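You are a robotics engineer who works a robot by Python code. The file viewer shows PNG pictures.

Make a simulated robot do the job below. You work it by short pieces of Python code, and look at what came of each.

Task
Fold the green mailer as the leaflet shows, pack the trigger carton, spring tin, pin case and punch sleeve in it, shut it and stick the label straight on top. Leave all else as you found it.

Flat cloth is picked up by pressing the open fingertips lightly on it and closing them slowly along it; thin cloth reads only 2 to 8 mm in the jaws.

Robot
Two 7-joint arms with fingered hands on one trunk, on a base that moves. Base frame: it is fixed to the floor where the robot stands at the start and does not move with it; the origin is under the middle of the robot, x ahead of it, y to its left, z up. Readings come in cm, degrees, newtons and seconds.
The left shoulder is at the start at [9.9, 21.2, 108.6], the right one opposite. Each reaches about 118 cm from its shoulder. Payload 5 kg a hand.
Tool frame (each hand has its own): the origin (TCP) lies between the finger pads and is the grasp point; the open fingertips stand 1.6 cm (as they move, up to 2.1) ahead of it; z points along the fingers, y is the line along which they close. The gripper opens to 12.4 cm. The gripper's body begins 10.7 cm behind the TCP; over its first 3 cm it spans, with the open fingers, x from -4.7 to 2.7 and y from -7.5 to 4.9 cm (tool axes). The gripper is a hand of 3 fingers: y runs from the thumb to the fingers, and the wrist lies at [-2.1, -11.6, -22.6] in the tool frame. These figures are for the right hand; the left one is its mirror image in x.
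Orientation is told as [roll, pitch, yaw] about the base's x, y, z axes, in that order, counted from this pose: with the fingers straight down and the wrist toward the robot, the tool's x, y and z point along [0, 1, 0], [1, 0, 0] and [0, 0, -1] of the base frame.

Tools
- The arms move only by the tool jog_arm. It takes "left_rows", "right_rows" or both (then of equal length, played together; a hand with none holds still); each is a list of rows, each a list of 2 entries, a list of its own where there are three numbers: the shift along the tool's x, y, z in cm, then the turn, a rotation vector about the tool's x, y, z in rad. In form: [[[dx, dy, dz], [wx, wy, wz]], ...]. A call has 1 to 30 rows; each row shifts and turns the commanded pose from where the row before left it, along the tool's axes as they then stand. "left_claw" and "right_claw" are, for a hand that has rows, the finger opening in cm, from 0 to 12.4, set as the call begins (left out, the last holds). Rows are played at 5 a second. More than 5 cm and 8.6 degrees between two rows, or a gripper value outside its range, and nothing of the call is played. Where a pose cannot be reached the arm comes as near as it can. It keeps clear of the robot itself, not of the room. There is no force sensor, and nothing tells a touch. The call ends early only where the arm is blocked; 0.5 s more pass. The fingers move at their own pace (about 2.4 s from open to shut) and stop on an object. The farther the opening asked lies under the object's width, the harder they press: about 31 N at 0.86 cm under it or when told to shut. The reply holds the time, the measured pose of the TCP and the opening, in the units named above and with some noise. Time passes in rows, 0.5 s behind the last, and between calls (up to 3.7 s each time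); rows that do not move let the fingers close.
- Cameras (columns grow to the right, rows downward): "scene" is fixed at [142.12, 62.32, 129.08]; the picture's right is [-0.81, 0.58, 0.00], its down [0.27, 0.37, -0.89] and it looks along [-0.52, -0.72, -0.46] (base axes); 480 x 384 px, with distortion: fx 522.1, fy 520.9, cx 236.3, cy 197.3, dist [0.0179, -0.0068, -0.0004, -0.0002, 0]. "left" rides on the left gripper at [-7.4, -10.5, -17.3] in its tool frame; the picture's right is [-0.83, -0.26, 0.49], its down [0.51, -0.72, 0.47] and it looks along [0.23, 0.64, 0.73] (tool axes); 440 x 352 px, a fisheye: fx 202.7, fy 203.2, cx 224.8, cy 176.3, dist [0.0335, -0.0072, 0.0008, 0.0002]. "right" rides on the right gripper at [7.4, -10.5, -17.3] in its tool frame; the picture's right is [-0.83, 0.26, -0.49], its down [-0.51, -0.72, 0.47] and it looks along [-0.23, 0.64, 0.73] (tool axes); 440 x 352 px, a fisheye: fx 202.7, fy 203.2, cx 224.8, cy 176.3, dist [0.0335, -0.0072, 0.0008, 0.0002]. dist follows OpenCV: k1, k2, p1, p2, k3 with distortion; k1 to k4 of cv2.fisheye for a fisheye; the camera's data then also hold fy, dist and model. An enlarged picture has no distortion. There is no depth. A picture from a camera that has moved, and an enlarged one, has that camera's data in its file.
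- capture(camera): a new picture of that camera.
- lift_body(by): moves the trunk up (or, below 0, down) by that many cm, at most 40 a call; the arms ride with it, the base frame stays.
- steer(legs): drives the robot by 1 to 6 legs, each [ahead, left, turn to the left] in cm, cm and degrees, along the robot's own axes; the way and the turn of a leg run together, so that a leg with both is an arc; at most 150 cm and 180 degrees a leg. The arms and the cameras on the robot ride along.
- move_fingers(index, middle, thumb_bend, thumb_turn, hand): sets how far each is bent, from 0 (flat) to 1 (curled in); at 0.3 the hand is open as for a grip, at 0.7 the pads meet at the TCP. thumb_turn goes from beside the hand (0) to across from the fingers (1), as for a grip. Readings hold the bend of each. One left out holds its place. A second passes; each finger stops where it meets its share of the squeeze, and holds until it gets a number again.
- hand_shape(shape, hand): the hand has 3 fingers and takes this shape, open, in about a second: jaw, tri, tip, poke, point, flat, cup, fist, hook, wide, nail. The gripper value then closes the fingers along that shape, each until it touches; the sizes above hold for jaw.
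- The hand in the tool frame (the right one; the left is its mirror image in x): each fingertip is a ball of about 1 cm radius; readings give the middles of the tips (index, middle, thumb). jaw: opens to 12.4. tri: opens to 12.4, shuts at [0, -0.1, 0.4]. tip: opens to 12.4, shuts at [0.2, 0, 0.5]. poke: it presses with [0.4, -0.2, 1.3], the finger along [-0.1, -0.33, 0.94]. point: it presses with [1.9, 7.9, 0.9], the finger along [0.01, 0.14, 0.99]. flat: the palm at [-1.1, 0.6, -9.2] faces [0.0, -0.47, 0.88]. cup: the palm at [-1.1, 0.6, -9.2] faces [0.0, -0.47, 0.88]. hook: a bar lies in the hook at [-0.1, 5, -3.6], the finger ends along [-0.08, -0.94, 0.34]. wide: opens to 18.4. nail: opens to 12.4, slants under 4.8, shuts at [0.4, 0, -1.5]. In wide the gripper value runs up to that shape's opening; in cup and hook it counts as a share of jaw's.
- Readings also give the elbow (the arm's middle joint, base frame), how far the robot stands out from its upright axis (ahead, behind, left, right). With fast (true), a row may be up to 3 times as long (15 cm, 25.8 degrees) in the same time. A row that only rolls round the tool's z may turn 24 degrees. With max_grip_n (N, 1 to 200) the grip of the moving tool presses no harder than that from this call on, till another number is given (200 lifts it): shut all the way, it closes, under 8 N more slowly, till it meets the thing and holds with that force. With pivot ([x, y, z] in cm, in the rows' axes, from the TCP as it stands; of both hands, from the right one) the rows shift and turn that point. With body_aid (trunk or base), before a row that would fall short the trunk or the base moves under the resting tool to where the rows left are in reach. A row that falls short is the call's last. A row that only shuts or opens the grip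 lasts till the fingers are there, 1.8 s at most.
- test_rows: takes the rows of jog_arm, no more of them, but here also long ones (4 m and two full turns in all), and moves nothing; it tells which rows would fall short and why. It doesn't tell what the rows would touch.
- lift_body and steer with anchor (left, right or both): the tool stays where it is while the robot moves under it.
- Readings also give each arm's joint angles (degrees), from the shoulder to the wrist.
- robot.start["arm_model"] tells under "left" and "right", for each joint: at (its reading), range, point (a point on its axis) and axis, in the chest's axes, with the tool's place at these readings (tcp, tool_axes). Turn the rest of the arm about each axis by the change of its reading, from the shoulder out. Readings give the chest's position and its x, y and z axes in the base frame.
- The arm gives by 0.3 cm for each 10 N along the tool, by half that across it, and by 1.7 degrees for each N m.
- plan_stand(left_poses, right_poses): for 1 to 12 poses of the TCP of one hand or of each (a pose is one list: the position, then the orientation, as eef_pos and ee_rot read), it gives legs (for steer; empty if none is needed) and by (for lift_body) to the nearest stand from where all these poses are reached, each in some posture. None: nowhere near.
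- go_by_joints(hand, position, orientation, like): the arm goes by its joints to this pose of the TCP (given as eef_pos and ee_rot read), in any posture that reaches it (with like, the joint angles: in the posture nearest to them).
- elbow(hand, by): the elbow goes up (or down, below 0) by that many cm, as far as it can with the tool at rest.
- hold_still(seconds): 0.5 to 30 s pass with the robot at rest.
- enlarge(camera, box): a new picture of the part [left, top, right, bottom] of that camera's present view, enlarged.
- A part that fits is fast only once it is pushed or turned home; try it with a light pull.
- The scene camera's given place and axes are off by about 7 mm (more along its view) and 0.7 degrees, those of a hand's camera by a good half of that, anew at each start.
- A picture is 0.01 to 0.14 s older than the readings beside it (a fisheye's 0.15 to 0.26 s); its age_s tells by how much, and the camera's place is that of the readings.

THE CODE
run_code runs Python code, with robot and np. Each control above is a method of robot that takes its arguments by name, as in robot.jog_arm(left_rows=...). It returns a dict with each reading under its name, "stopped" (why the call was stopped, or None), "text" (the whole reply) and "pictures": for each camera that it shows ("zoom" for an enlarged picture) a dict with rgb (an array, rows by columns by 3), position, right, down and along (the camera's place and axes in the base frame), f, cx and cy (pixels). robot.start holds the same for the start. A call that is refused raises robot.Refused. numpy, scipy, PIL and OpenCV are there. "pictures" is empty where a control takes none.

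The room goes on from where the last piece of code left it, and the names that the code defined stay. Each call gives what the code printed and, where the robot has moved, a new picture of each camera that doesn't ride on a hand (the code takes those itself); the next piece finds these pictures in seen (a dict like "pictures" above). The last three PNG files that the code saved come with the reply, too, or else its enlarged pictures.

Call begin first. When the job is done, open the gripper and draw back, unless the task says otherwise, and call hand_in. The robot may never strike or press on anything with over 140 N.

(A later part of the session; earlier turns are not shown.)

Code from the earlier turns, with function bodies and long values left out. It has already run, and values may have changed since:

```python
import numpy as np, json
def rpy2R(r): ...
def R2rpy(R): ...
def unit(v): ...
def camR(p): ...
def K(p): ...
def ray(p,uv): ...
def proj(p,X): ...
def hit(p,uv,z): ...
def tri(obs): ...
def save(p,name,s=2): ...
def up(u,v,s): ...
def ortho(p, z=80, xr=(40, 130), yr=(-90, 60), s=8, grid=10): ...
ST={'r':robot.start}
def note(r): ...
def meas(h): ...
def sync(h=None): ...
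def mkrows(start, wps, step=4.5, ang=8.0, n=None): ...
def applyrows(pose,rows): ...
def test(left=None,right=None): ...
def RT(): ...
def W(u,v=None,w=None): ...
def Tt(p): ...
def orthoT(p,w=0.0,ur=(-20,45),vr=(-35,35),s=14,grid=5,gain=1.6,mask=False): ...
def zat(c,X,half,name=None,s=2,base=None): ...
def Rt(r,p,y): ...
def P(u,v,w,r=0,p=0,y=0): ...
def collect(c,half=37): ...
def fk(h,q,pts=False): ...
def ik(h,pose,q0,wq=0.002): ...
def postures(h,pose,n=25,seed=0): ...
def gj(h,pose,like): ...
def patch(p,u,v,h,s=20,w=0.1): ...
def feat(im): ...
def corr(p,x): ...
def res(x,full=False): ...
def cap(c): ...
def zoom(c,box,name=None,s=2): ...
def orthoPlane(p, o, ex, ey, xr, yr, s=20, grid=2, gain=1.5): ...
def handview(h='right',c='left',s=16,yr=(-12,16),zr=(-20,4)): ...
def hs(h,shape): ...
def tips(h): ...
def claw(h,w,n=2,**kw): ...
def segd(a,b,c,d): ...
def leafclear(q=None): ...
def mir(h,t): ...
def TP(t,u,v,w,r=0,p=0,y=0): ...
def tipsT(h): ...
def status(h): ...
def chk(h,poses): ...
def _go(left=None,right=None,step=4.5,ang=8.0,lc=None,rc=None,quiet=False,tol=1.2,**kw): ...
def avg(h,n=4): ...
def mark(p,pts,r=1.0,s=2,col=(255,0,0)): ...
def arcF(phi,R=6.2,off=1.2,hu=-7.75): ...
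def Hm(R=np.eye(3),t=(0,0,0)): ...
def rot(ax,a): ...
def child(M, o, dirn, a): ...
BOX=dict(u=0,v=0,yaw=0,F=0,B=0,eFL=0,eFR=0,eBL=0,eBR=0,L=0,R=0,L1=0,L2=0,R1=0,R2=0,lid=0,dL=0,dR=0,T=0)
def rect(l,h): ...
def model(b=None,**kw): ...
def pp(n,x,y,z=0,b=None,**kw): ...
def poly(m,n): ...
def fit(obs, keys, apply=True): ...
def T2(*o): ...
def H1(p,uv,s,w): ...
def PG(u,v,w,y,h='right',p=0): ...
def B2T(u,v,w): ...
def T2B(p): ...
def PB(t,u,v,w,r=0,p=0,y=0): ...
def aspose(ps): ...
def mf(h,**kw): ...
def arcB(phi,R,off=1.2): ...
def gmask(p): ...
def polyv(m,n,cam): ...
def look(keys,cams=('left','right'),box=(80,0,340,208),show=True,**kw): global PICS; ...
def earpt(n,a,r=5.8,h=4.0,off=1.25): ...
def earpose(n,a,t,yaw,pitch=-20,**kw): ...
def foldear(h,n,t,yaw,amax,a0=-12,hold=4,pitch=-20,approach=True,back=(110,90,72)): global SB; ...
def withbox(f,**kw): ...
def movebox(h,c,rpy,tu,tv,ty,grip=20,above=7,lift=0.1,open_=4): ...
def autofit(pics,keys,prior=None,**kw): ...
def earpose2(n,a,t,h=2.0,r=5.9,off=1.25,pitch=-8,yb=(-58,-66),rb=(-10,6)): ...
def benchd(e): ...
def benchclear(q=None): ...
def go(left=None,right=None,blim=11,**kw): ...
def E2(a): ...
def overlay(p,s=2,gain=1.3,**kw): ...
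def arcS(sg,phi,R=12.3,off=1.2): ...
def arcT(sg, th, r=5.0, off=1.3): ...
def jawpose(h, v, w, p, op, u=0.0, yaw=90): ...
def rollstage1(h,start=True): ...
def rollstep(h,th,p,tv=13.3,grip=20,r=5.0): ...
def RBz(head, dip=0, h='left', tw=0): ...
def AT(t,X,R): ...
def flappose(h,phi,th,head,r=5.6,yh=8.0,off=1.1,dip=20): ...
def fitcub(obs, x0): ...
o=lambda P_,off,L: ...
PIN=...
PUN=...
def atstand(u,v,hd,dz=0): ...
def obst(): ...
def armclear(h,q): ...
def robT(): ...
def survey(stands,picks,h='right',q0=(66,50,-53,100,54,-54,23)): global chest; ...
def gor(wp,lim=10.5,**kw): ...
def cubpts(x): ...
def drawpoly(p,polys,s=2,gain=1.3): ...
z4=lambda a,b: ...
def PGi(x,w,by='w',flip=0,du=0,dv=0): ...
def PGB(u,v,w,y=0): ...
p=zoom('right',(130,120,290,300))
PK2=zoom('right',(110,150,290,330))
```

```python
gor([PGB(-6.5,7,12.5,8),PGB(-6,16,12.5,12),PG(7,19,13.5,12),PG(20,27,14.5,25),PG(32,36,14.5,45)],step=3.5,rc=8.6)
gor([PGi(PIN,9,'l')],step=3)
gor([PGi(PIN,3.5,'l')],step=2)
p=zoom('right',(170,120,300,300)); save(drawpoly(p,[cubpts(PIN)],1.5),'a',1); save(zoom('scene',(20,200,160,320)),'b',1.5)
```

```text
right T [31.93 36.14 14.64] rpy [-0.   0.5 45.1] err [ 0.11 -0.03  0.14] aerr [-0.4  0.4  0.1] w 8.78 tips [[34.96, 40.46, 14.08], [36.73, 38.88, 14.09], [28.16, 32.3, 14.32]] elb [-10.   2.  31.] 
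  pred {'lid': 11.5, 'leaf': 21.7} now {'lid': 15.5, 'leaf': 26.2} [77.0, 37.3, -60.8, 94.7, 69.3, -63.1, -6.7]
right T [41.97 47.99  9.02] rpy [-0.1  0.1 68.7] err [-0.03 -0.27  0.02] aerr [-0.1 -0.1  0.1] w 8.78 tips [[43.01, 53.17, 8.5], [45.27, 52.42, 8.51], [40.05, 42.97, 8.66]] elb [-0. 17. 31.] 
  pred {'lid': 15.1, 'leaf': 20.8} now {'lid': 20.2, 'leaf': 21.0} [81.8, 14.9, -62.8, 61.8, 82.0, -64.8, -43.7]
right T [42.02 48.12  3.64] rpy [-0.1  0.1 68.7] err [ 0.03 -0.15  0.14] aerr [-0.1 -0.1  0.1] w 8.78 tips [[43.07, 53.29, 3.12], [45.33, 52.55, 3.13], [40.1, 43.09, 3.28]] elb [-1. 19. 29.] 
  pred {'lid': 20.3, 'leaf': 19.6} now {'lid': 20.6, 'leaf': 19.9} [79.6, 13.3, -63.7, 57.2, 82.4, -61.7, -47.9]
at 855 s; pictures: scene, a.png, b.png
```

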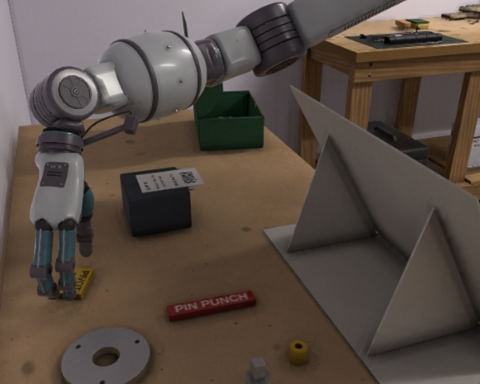

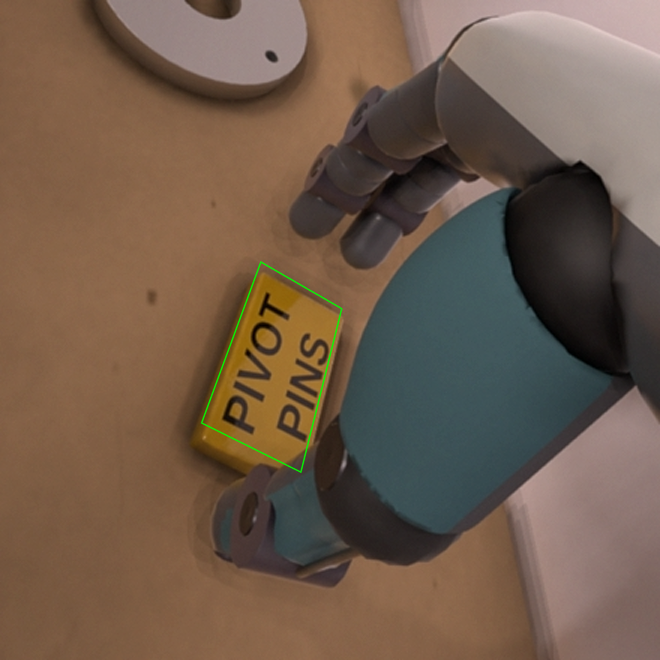

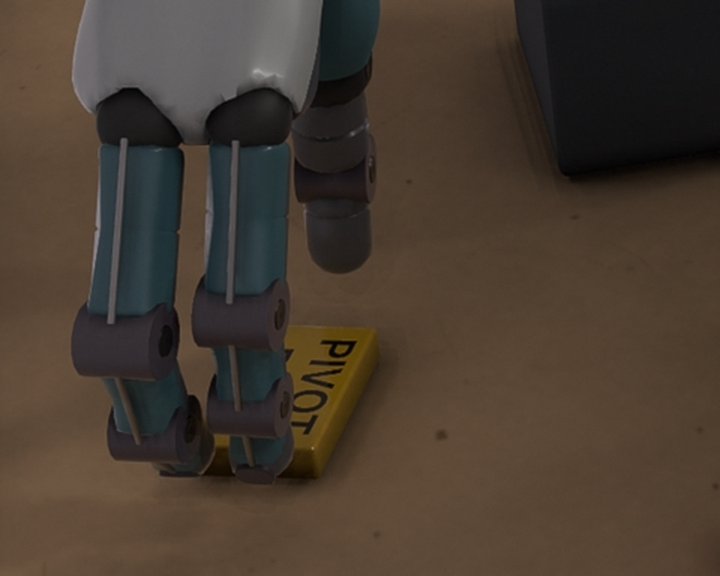

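```python
PIN[0]-=0.1; PIN[1]-=0.25
def PGp(x,w,by='w',flip=0,p=-1.5): return PG(x[0],x[1],w,x[2]+(90 if by=='w' else 0)+flip,p=p)
gor([PGp(PIN,1.3,'l')],step=0.8)
claw('right',0,6,max_grip_n=10); status('right')
gor([PGp(PIN,4.5,'l')],step=0.8)
for i in range(2):
    r=note(robot.hold_still(seconds=1.0)); print(r['right_gripper_width'],r['right_bend'])
tips('right')
save(zoom('right',(170,120,300,300)),'a',1.5); save(zoom('scene',(30,230,130,310)),'b',1.5)
```

```text
right T [42.   47.91  1.69] rpy [ 0.1 -0.9 68.7] err [ 0.11 -0.11  0.39] aerr [-0.5  0.3  0.1] w 8.78 tips [[43.05, 53.09, 1.26], [45.31, 52.35, 1.27], [40.12, 42.74, 1.21]] elb [-1. 19. 28.] 
  pred {'lid': 20.6, 'leaf': 19.7} now {'lid': 20.8, 'leaf': 19.5} [78.1, 12.9, -62.9, 55.6, 82.9, -60.4, -50.4]
right T [42.01 47.87  1.6 ] rpy [ 0.  -0.9 68.6] err [ 0.11 -0.15  0.3 ] aerr [-0.6  0.2  0. ] w 5.88 tips [[42.48, 51.2, 1.21], [44.61, 50.29, 1.12], [40.18, 43.23, 1.3]] elb [-1. 19. 28.] 
right T [41.94 47.93  4.48] rpy [ 0.1 -1.3 68.5] err [ 0.05 -0.08 -0.02] aerr [-0.1  0.2 -0.1] w 5.71 tips [[42.36, 51.29, 4.07], [44.55, 50.36, 4.02], [40.19, 43.4, 3.97]] elb [-1. 18. 29.] 
  pred {'lid': 20.1, 'leaf': 19.8} now {'lid': 20.1, 'leaf': 20.4} [79.6, 14.3, -63.3, 58.6, 83.6, -61.3, -47.9]
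5.71 [0.55, 0.55, 0.47, 1.0]
5.71 [0.55, 0.55, 0.47, 1.0]
right jaw 5.71 [0.55, 0.55, 0.47, 1.0] [[0.84, 3.27, 0.49], [-1.54, 3.2, 0.53], [-0.03, -4.87, 0.4]]
at 861 s; pictures: scene, a.png, b.png
```

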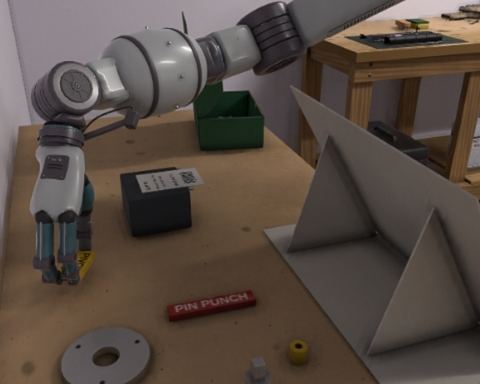

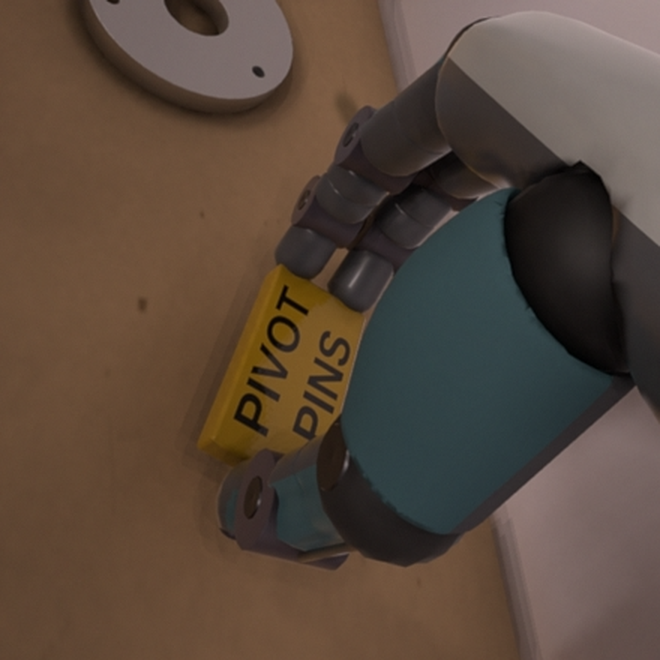

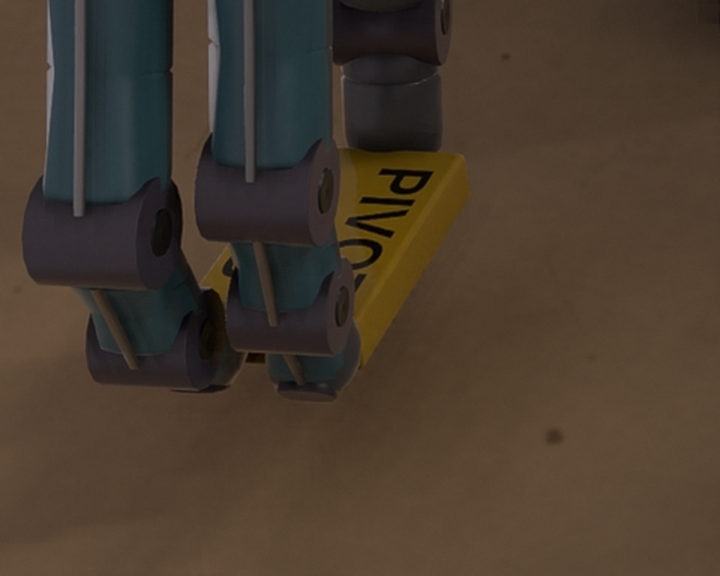

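```python
gor([PG(40,46,13,62),PG(31,36,14.5,42),PG(19,26,14.5,22),PG(7,18,12.5,10)],step=2.0,ang=5)
gor([PGB(-5.8,17,11.8,10),PGB(-6,9,11.8,6),PGB(-3.5,6.0,11.8,2),PGB(-0.3,6.0,11,0),PGB(-0.3,6.2,5,0)],step=1.8,ang=5,lim=7)
p=zoom('right',(130,120,290,300)); save(overlay(p,2,1.5),'a',1)
```

```text
right T [ 7.01 18.33 12.6 ] rpy [-0.   0.1 10.1] err [0.06 0.08 0.1 ] aerr [-0.   0.1  0.1] w 5.65 tips [[10.09, 19.72, 12.1], [10.43, 17.37, 12.06], [2.17, 17.37, 12.29]] elb [-38. -13.  41.] 
  pred {'lid': 15.2, 'leaf': 21.5} now {'lid': 16.3, 'leaf': 25.1} [54.5, 75.9, -54.4, 131.7, 45.3, -54.6, 41.9]
right T [ 1.01 -3.42  4.95] rpy [ -0.1   0.  -10.8] err [ 0.09 -0.11 -0.05] aerr [-0.1  0.   0.3] w 5.59 tips [[4.37, -3.2, 4.39], [3.86, -5.54, 4.42], [-3.83, -2.59, 4.68]] elb [-47. -14.  51.] 
  pred {'lid': 8.6, 'leaf': 27.6} now {'lid': 10.2, 'leaf': 45.0} [44.3, 92.2, -60.2, 118.7, 35.5, -32.2, 60.5]
at 872 s; pictures: scene, a.png
```

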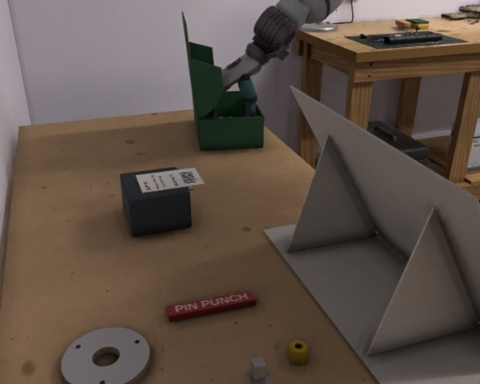

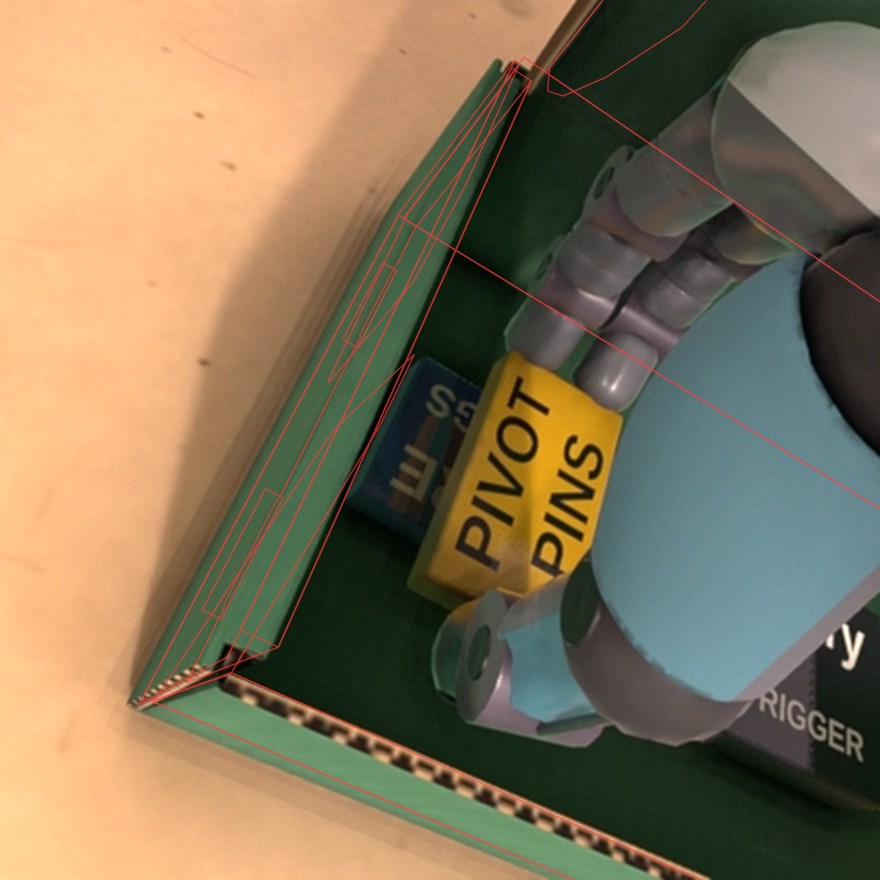

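```python
save(overlay(cap('right'),2,1.5),'c',1)
gor([PGB(-0.3,6.3,3.1,0)],step=0.7,lim=7)
claw('right',7.3,4,max_grip_n=200)
gor([PGB(-0.5,6.2,5.5,0)],step=1,quiet=True,lim=7)
gor([PGB(-0.8,5.0,11.5,0),PGB(-6,2,12.5,4)],step=2.5,lim=7)
PK3=zoom('right',(90,70,300,330)); save(overlay(PK3,2,1.6),'a',1)
save(overlay(zoom('scene',(150,0,360,190))),'b',1)
```

```text
right T [ 0.92 -3.27  3.28] rpy [ -0.1  -0.1 -10.8] err [-0.01 -0.06  0.18] aerr [-0.1 -0.1  0.3] w 5.59 tips [[4.28, -3.05, 2.72], [3.77, -5.39, 2.76], [-3.92, -2.44, 3.0]] elb [-46. -14.  50.] 
  pred {'lid': 10.4, 'leaf': 44.8} now {'lid': 10.8, 'leaf': 44.7} [43.5, 90.8, -60.9, 117.7, 32.6, -31.7, 62.4]
  pred {'lid': 10.3, 'leaf': 44.8} now {'lid': 10.2, 'leaf': 44.8} [44.0, 93.0, -59.8, 119.6, 35.4, -32.2, 61.1]
right T [-5.58 -6.26 12.68] rpy [ 0.1 -0.1 -7.1] err [-0.08  0.07  0.18] aerr [ 0.1 -0.1 -0. ] w 7.3 tips [[-0.77, -5.98, 12.24], [-1.14, -8.47, 12.25], [-10.2, -5.65, 12.33]] elb [-52. -12.  63.] 
  pred {'lid': 9.4, 'leaf': 45.3} now {'lid': 14.4, 'leaf': 47.8} [45.3, 107.8, -62.2, 124.5, 46.6, -20.9, 52.3]
at 877 s; pictures: scene, c.png, a.png, b.png
```

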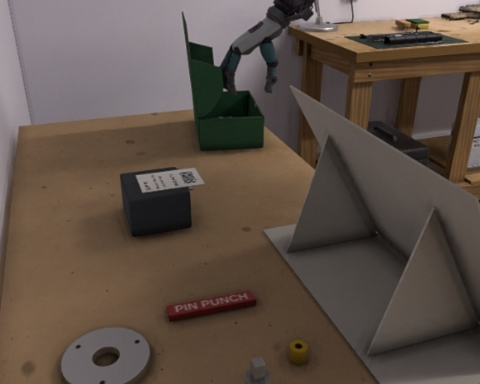

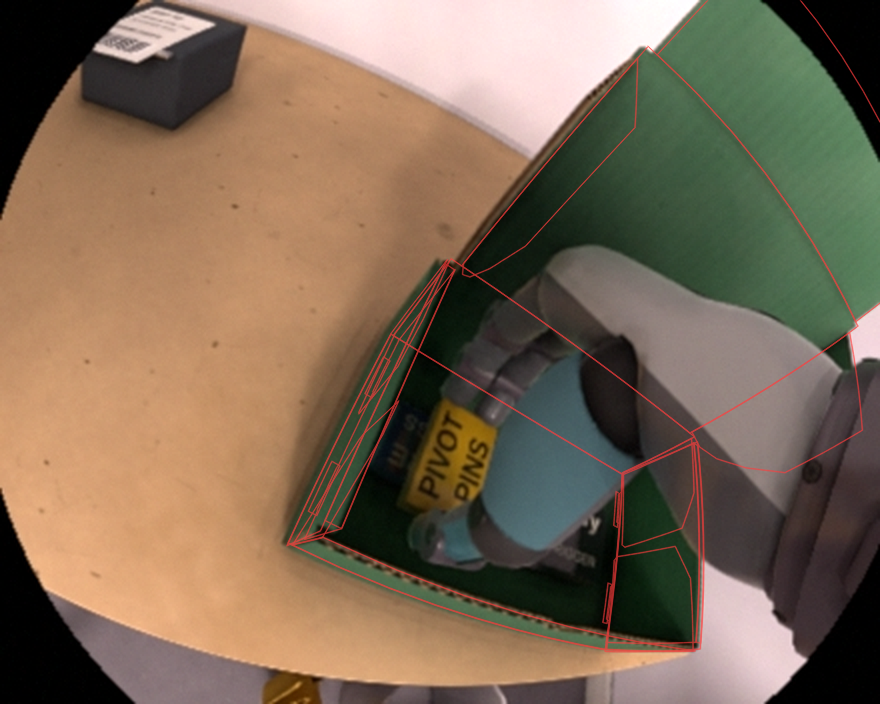

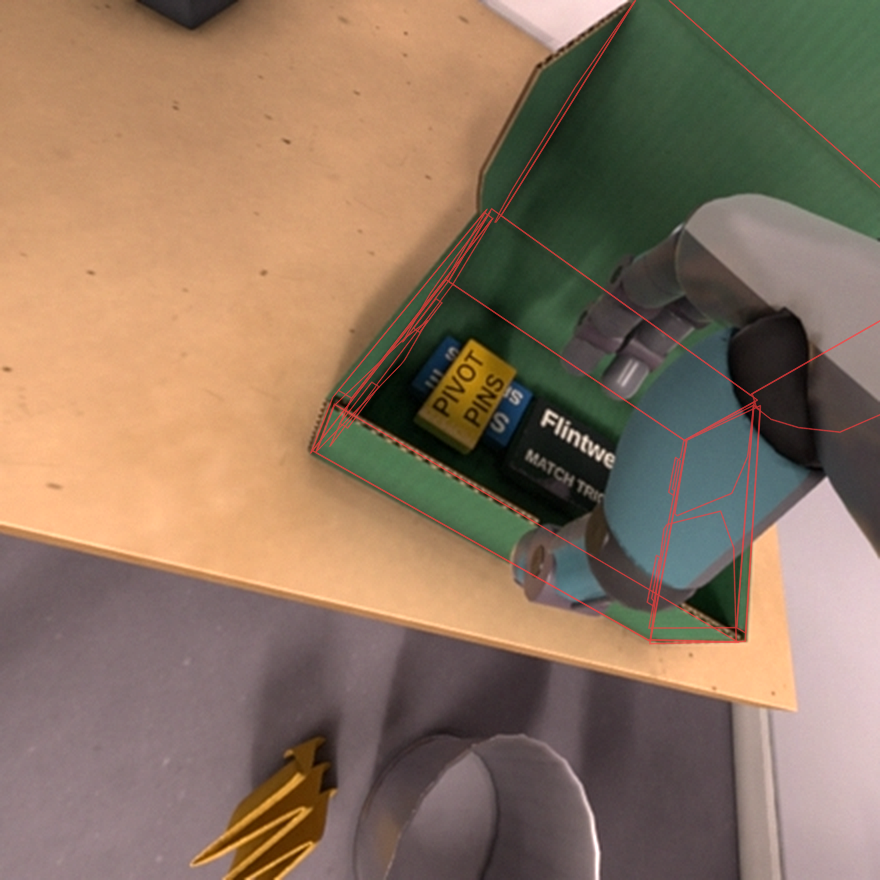

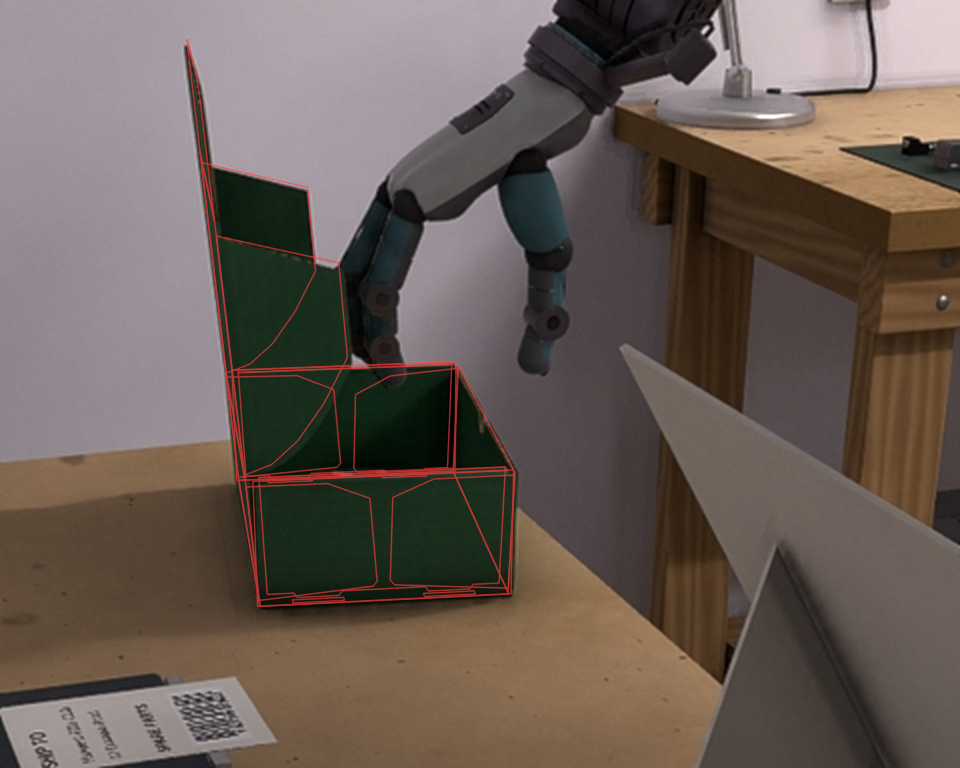

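```python
BOX.update(dL=78); autofit([PK3],['dL'],prior={'dL':8})
claw('right',4.4,4)
gor([PGB(-7.5,7,12.5,4),PGB(-7.5,17,12.5,6),PG(7,20,13.5,12),PG(18,29,14.5,35)],step=3.5)
path=[PG(26,42,13,65),PG(25,54,10,82),PGp(PUN,6)]
q=np.array(ST['r']['right_joint angles'])
for ps in path+[PGp(PUN,1.3)]:
    q,e=ik('right',ps,q); print('%.1f'%e,q.round(),Tt(fk('right',q,True)[2][3]).round(),{k:float(v) for k,v in armclear('right',q).items()},'cam',Tt(ps[0]+ps[1]@np.array([7.4,-10.5,-17.3])).round())
```

```text
{'dL': 81.2} inl 0.42
right T [17.78 29.43 14.49] rpy [-0.2  0.1 35. ] err [-0.07  0.23 -0.01] aerr [-0.2 -0.  -0. ] w 4.41 tips [[19.82, 31.99, 14.03], [21.3, 30.1, 14.0], [15.12, 27.56, 14.23]] elb [-24.  -8.  34.] 
  pred {'lid': 12.7, 'leaf': 20.0} now {'lid': 19.1, 'leaf': 19.7} [69.8, 56.5, -60.8, 118.3, 61.9, -58.9, 12.3]
0.0 [ 76.  37. -63.  99.  78. -64. -23.] [-11.   2.  31.] {'lid': 15.2, 'leaf': 21.4} cam [15. 36. 30.]
0.0 [ 77.  25. -68.  92.  81. -66. -35.] [-5. 10. 28.] {'lid': 15.3, 'leaf': 15.7} cam [16. 45. 27.]
0.0 [ 75.  19. -70.  88.  81. -65. -41.] [-4. 15. 26.] {'lid': 16.7, 'leaf': 12.4} cam [16. 49. 23.]
0.0 [ 72.  18. -71.  85.  80. -62. -44.] [-5. 16. 24.] {'lid': 17.4, 'leaf': 12.7} cam [16. 49. 18.]
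at 883 s; pictures: scene
```

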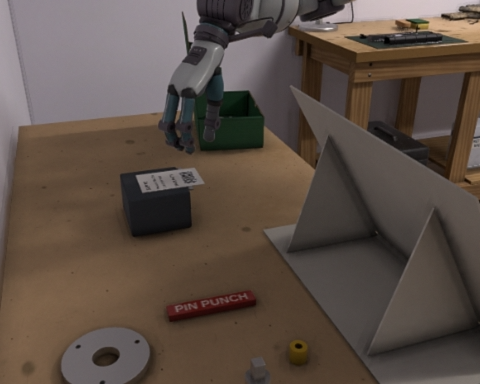

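```python
gor(path[:2],step=3)
gor([PGp(PUN,3.5)],step=2)
p=zoom('right',(150,110,300,300)); PZ=p; save(drawpoly(p,[cubpts(PUN)],2),'a',1); save(zoom('scene',(130,200,310,350)),'b',1.5)
```

```text
right T [24.71 54.18  9.97] rpy [ 0.2  0.4 82.1] err [-0.04  0.14 -0.03] aerr [-0.4  0.3  0.1] w 4.37 tips [[24.22, 57.41, 9.5], [26.62, 57.2, 9.45], [24.27, 50.94, 9.72]] elb [-5. 10. 30.] 
  pred {'lid': 15.1, 'leaf': 15.8} now {'lid': 15.3, 'leaf': 16.1} [78.7, 25.1, -70.4, 92.4, 82.4, -64.9, -34.1]
right T [23.48 59.79  3.32] rpy [ 0.3 -1.2 88.5] err [-0.03 -0.15 -0.18] aerr [-0.3  0.3  0.3] w 4.37 tips [[22.63, 62.96, 2.94], [25.03, 63.02, 2.89], [23.4, 56.53, 2.98]] elb [-4. 15. 26.] 
  pred {'lid': 15.4, 'leaf': 12.6} now {'lid': 16.7, 'leaf': 12.7} [75.2, 19.0, -73.1, 86.1, 82.4, -61.7, -42.2]
at 887 s; pictures: scene, a.png, b.png
```

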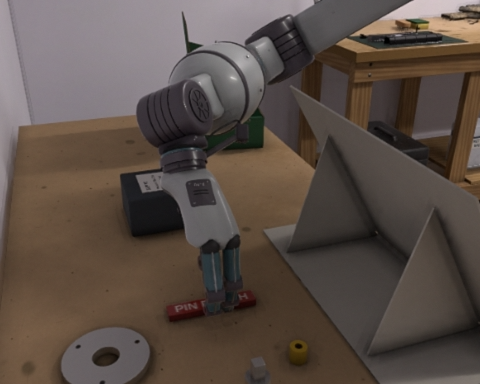

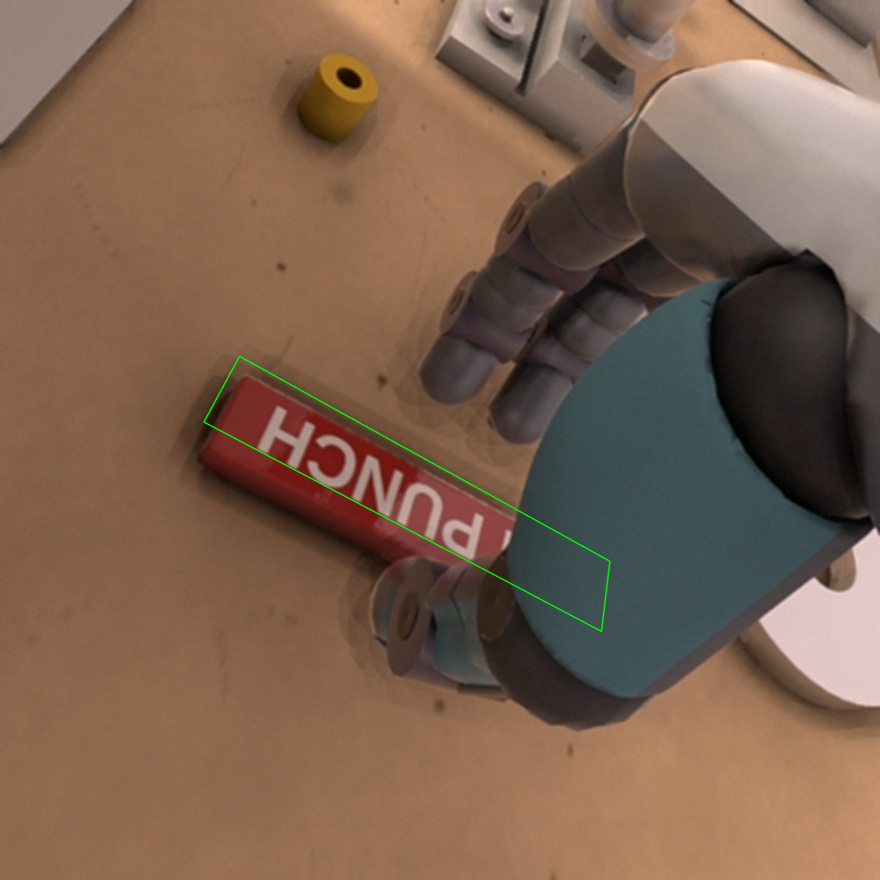

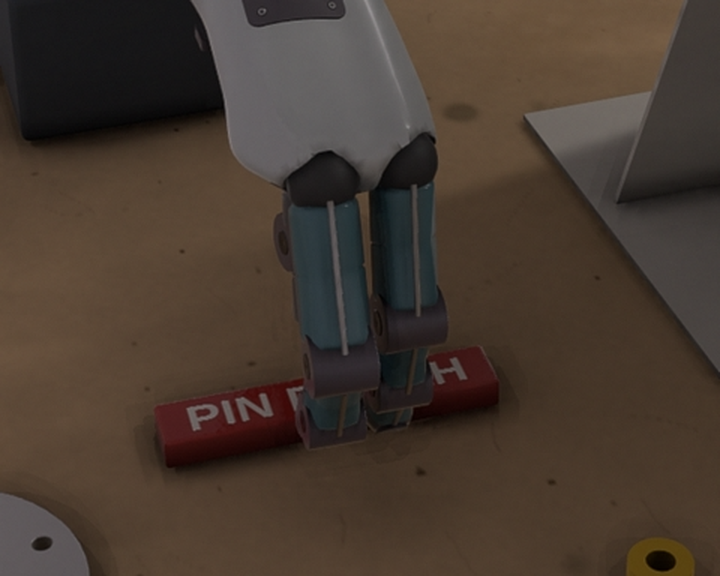

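```python
PUN[0]+=0.25; PUN[1]-=0.4
gor([PGp(PUN,2.8),PGp(PUN,1.3)],step=0.8)
claw('right',0,6,max_grip_n=10); status('right')
gor([PGp(PUN,4.0)],step=0.8)
for i in range(2):
    r=note(robot.hold_still(seconds=1.0)); print(r['right_gripper_width'],r['right_bend'])
tips('right')
save(zoom('right',(150,110,300,300)),'a',1.5); save(zoom('scene',(150,250,270,340)),'b',1.5)
```

```text
right T [23.8  59.36  1.61] rpy [ 0.  -1.  88.3] err [ 0.04 -0.17  0.31] aerr [-0.5  0.   0.1] w 4.44 tips [[22.97, 62.54, 1.21], [25.37, 62.59, 1.18], [23.71, 56.11, 1.28]] elb [-5. 15. 26.] 
  pred {'lid': 16.6, 'leaf': 12.7} now {'lid': 17.0, 'leaf': 12.9} [74.2, 18.7, -73.3, 84.5, 82.0, -61.1, -43.7]
right T [23.86 59.27  1.83] rpy [ 0.1 -0.7 88.3] err [ 0.11 -0.27  0.53] aerr [-0.8  0.1  0.1] w 1.47 tips [[23.12, 60.53, 1.39], [25.52, 60.65, 1.34], [23.76, 56.6, 1.42]] elb [-4. 15. 26.] 
right T [23.63 59.53  3.84] rpy [ 0.1 -1.3 88.4] err [-0.12 -0.01 -0.16] aerr [-0.2  0.1  0.2] w 1.36 tips [[22.89, 60.79, 3.41], [25.28, 60.93, 3.37], [23.58, 56.87, 3.35]] elb [-5. 15. 26.] 
  pred {'lid': 16.6, 'leaf': 12.8} now {'lid': 16.7, 'leaf': 12.7} [75.1, 19.2, -72.4, 86.4, 82.3, -62.2, -42.2]
1.31 [0.68, 0.67, 0.61, 1.0]
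1.3 [0.68, 0.67, 0.62, 1.0]
right jaw 1.3 [0.68, 0.67, 0.62, 1.0] [[0.89, 1.28, 0.5], [-1.61, 1.43, 0.5], [0.03, -2.59, 0.38]]
at 894 s; pictures: scene, a.png, b.png
```

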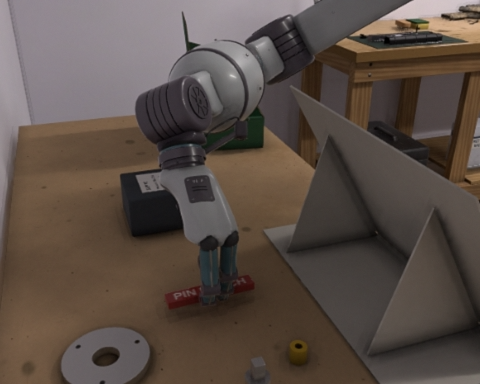

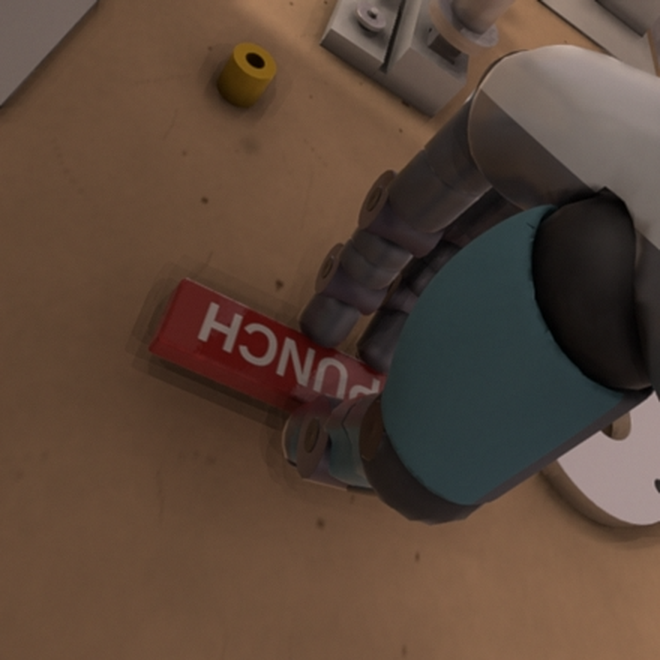

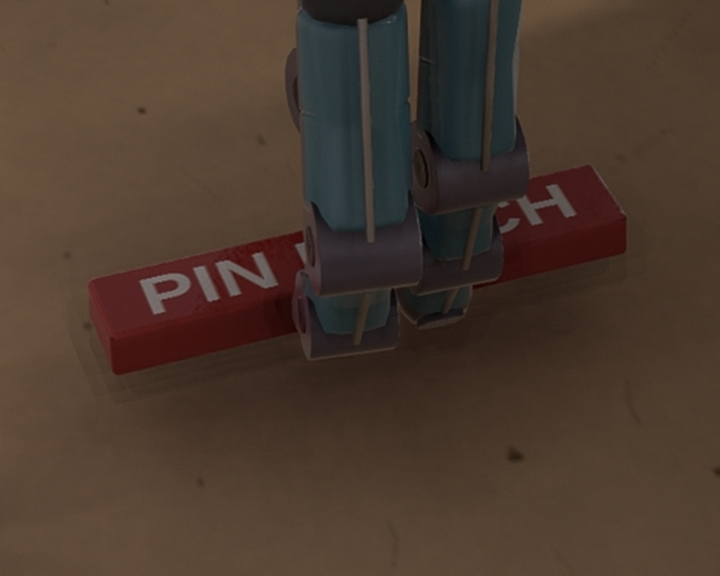

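```python
for i in range(3):
    r=note(robot.hold_still(seconds=2.0)); print(r['right_gripper_width'],r['right_bend'])
tips('right')
save(zoom('right',(190,170,260,250)),'a',1.7); save(zoom('scene',(150,250,270,340)),'b',1.5)
```

```text
1.3 [0.68, 0.67, 0.62, 1.0]
1.31 [0.68, 0.67, 0.62, 1.0]
1.31 [0.68, 0.67, 0.62, 1.0]
right jaw 1.31 [0.68, 0.67, 0.62, 1.0] [[0.89, 1.28, 0.5], [-1.5, 1.49, 0.54], [0.03, -2.59, 0.38]]
at 900 s; pictures: scene, a.png, b.png
```

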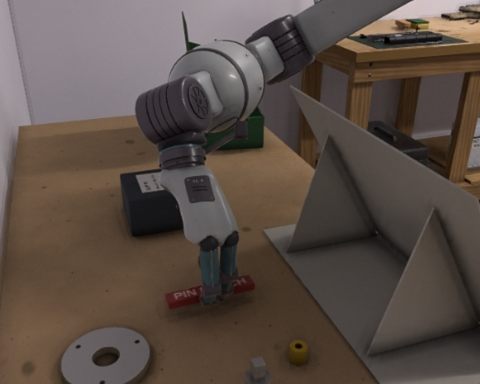

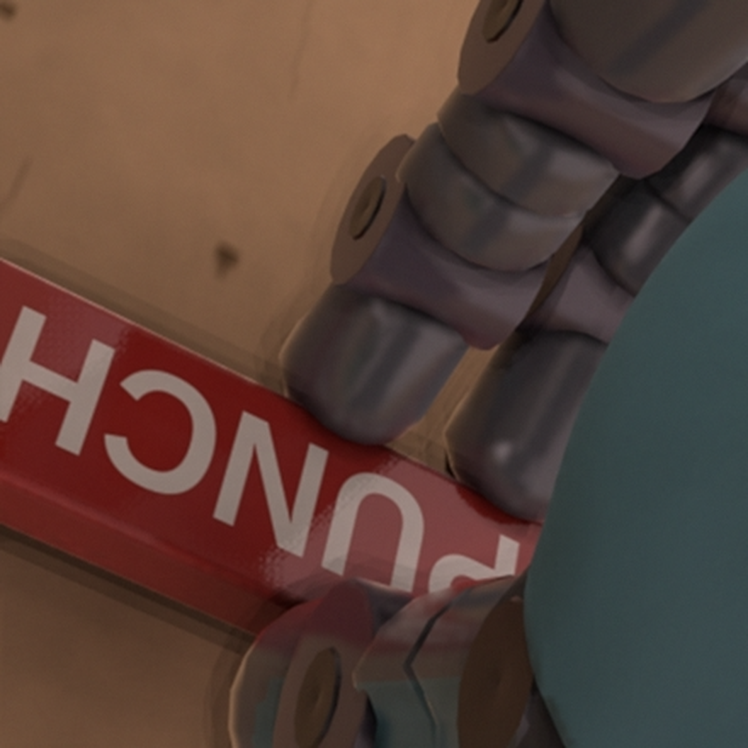

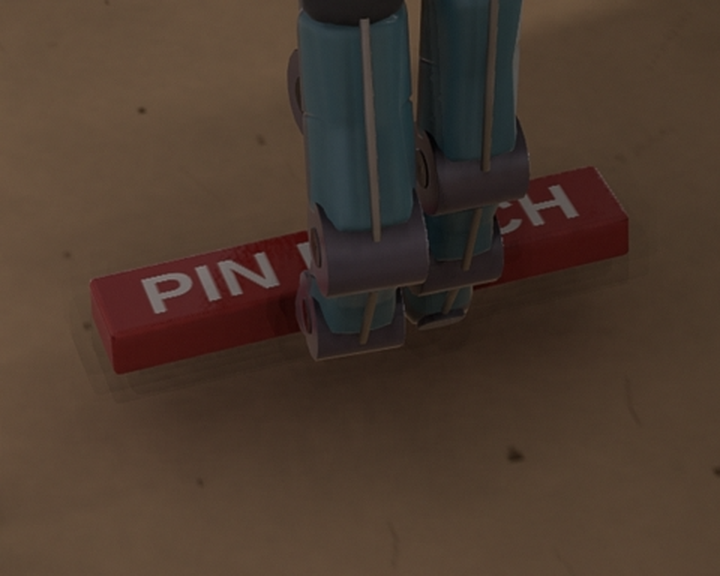

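```python
gor([PG(25,54,10,82),PG(26,42,14.5,65),PG(18,29,14.5,35),PG(7,19.5,13,12)],step=1.8,ang=5)
gor([PGB(-6,19,12,4),PGB(-6,8,12,2),PGB(-4,0,12,0),PGB(-0.2,-2.5,11,0),PGB(-0.2,-2.5,5.5,0)],step=1.8,ang=5,lim=7)
p=zoom('right',(100,130,330,340)); save(overlay(p,2,1.5),'a',1)
```

```text
right T [ 6.87 19.66 12.9 ] rpy [-0.  -0.3 12.2] err [-0.08 -0.08 -0.1 ] aerr [ 0.1 -0.3  0.2] w 1.3 tips [[7.93, 20.8, 12.41], [8.64, 18.51, 12.37], [4.33, 19.15, 12.51]] elb [-38. -13.  41.] 
  pred {'lid': 15.3, 'leaf': 13.6} now {'lid': 16.4, 'leaf': 23.7} [58.1, 75.5, -58.0, 132.3, 45.7, -54.3, 41.2]
right T [ -0.48 -11.81   5.56] rpy [  0.    0.1 -10.8] err [0.18 0.06 0.06] aerr [0.  0.1 0.3] w 1.31 tips [[0.94, -11.17, 5.06], [0.7, -13.56, 5.02], [-3.03, -11.18, 5.09]] elb [-48. -14.  54.] 
  pred {'lid': 11.6, 'leaf': 25.9} now {'lid': 15.6, 'leaf': 50.8} [40.6, 96.5, -58.1, 110.8, 48.4, -22.0, 47.9]
at 913 s; pictures: scene, a.png
```

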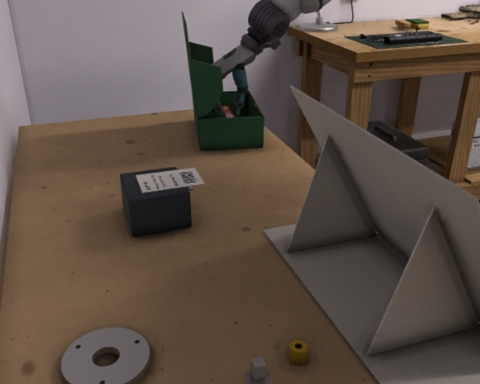

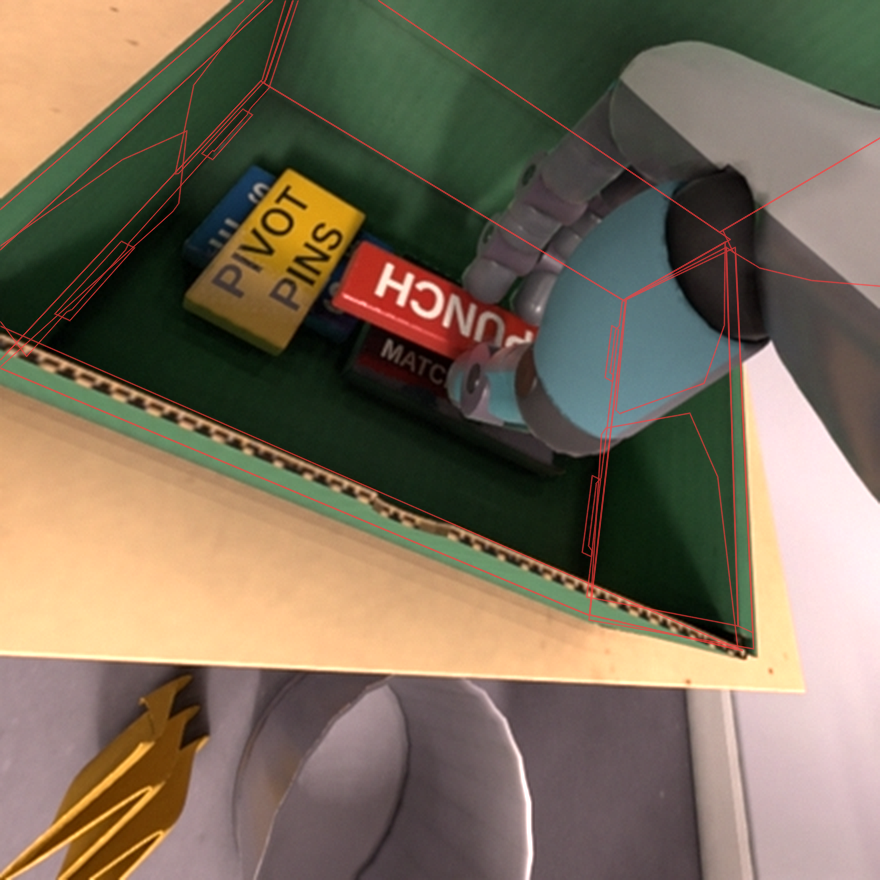

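```python
gor([PGB(-0.3,-2.55,3.7,0)],step=0.6,lim=7)
claw('right',3.6,4,max_grip_n=200)
gor([PGB(-0.3,-2.55,6,0)],step=1,quiet=True,lim=7)
gor([PGB(-1,-3,12,0),PGB(-5,-8,14,0)],step=2.5,lim=7)
PK4=zoom('right',(60,110,260,310)); save(overlay(PK4,2,1.8,names=['base','F','L','R']) if False else drawpoly(PK4,[],2,1.8),'a',1)
BOX.update(dL=80); autofit([PK4,cap('right')],['dL'],prior={'dL':8})
save(overlay(cap('right'),2,1.5),'b',1)
```

```text
right T [ -0.56 -11.94   3.81] rpy [  0.1   0.1 -10.8] err [ 0.21 -0.04  0.11] aerr [0.1 0.1 0.3] w 1.41 tips [[0.85, -11.24, 3.21], [0.53, -13.84, 3.31], [-3.1, -11.31, 3.34]] elb [-47. -14.  53.] 
  pred {'lid': 16.1, 'leaf': 50.8} now {'lid': 16.2, 'leaf': 50.8} [40.2, 95.0, -59.0, 109.4, 46.0, -21.3, 49.4]
  pred {'lid': 16.0, 'leaf': 50.8} now {'lid': 15.8, 'leaf': 50.8} [40.2, 97.1, -57.8, 111.1, 48.9, -21.8, 47.7]
right T [ -6.15 -16.44  14.22] rpy [  0.    0.  -10.8] err [ 0.27 -0.09  0.22] aerr [0.  0.  0.3] w 3.37 tips [[-3.29, -15.99, 13.63], [-3.77, -18.46, 13.76], [-9.02, -15.91, 13.82]] elb [-51. -11.  66.] 
  pred {'lid': 16.1, 'leaf': 50.8} now {'lid': 20.9, 'leaf': 50.9} [36.1, 111.4, -56.8, 113.4, 71.9, -11.8, 30.9]
{'dL': 80.8} inl 0.53
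at 919 s; pictures: scene, a.png, b.png
```

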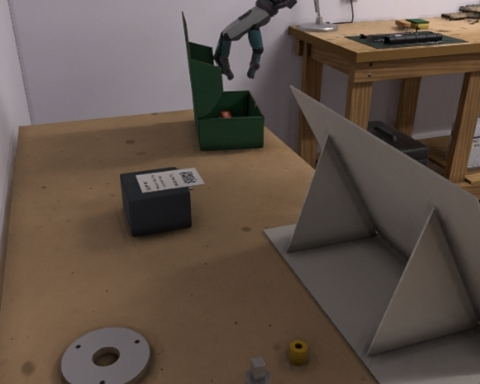

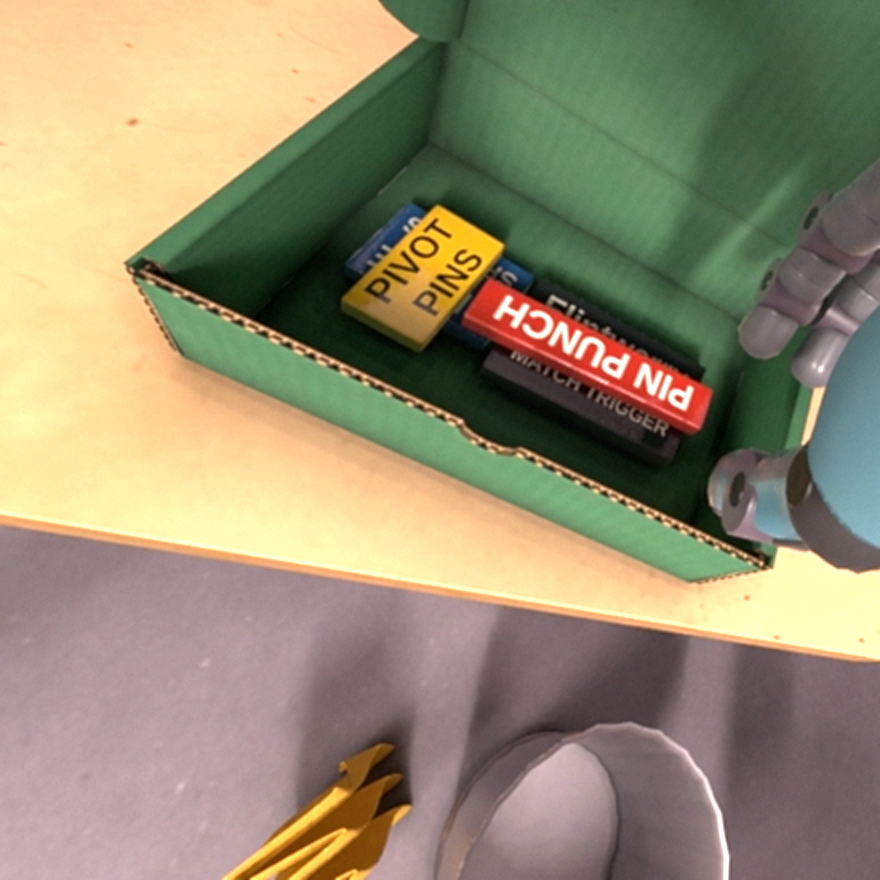

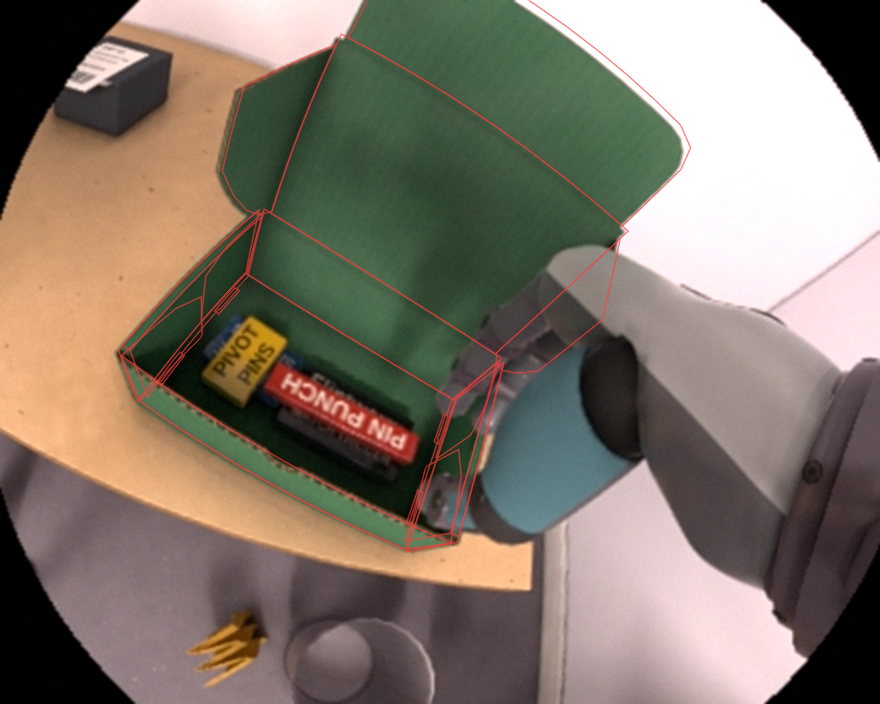

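```python
print([T2B(H1(PK4,uv,2,w)).round(1).tolist() for uv,w in (((712,390),2.96),((700,425),2.96),((410,204),1.48),((346,265),1.48),((344,296),2.63),((418,336),2.63))])
gor([PGB(-7,-7,17,5)],step=3,lim=7)
rt=robT(); d=rot([0,0,1],-rt[2])@np.array([-70-rt[0],2-rt[1],0]); print(d)
r=note(robot.steer(legs=[[float(d[0]),float(d[1]),0]],anchor='right')); sync()
print(r['stopped'],robT()); status('left'); status('right'); print(r['right_joint angles'],benchclear(r['right_joint angles']))
look(['u','v','yaw'],cams=('right',),box=(150,0,360,190),sc0=5)
```

```text
[[0.6, -8.9, 3.0], [-1.5, -9.0, 3.0], [2.4, 9.3, 1.5], [-2.0, 9.5, 1.5], [-3.8, 8.3, 2.6], [-3.9, 4.8, 2.6]]
right T [ -8.07 -15.04  16.97] rpy [-0.1 -0.1 -6. ] err [ 0.15 -0.06 -0.03] aerr [-0.1 -0.1  0.1] w 3.37 tips [[-5.25, -14.36, 16.38], [-5.53, -16.85, 16.52], [-10.97, -14.75, 16.56]] elb [-51.  -9.  70.] 
  pred {'lid': 21.1, 'leaf': 50.9} now {'lid': 21.2, 'leaf': 50.7} [34.3, 117.2, -56.7, 116.3, 98.3, -7.6, 3.6]
[-19.26 -57.1    0.  ]
None [-69.8    1.98  -9.12]
left T [ 6.15 19.51 52.21] rpy [ -0.4 -65.2  -9. ] err [0. 0. 0.] aerr [0. 0. 0.] w 7.82 tips [[8.53, 18.3, 56.5], [8.92, 20.62, 56.54], [4.27, 19.83, 47.45]] elb [-40.  64.  45.] leaf 31.5
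right T [ -7.85 -14.64  17.11] rpy [-0.1 -0.2 -5.7] err [0. 0. 0.] aerr [0. 0. 0.] w 3.37 tips [[-5.04, -13.95, 16.53], [-5.3, -16.45, 16.66], [-10.75, -14.37, 16.7]] elb [-43. -51.  25.] 
[66.1, 36.7, -55.5, 122.4, 29.3, -93.5, 59.0] 23.3
{'u': -0.15, 'v': -9.8, 'yaw': -11.2} inl 0.54
at 933 s; pictures: scene, a.png, b.png
```

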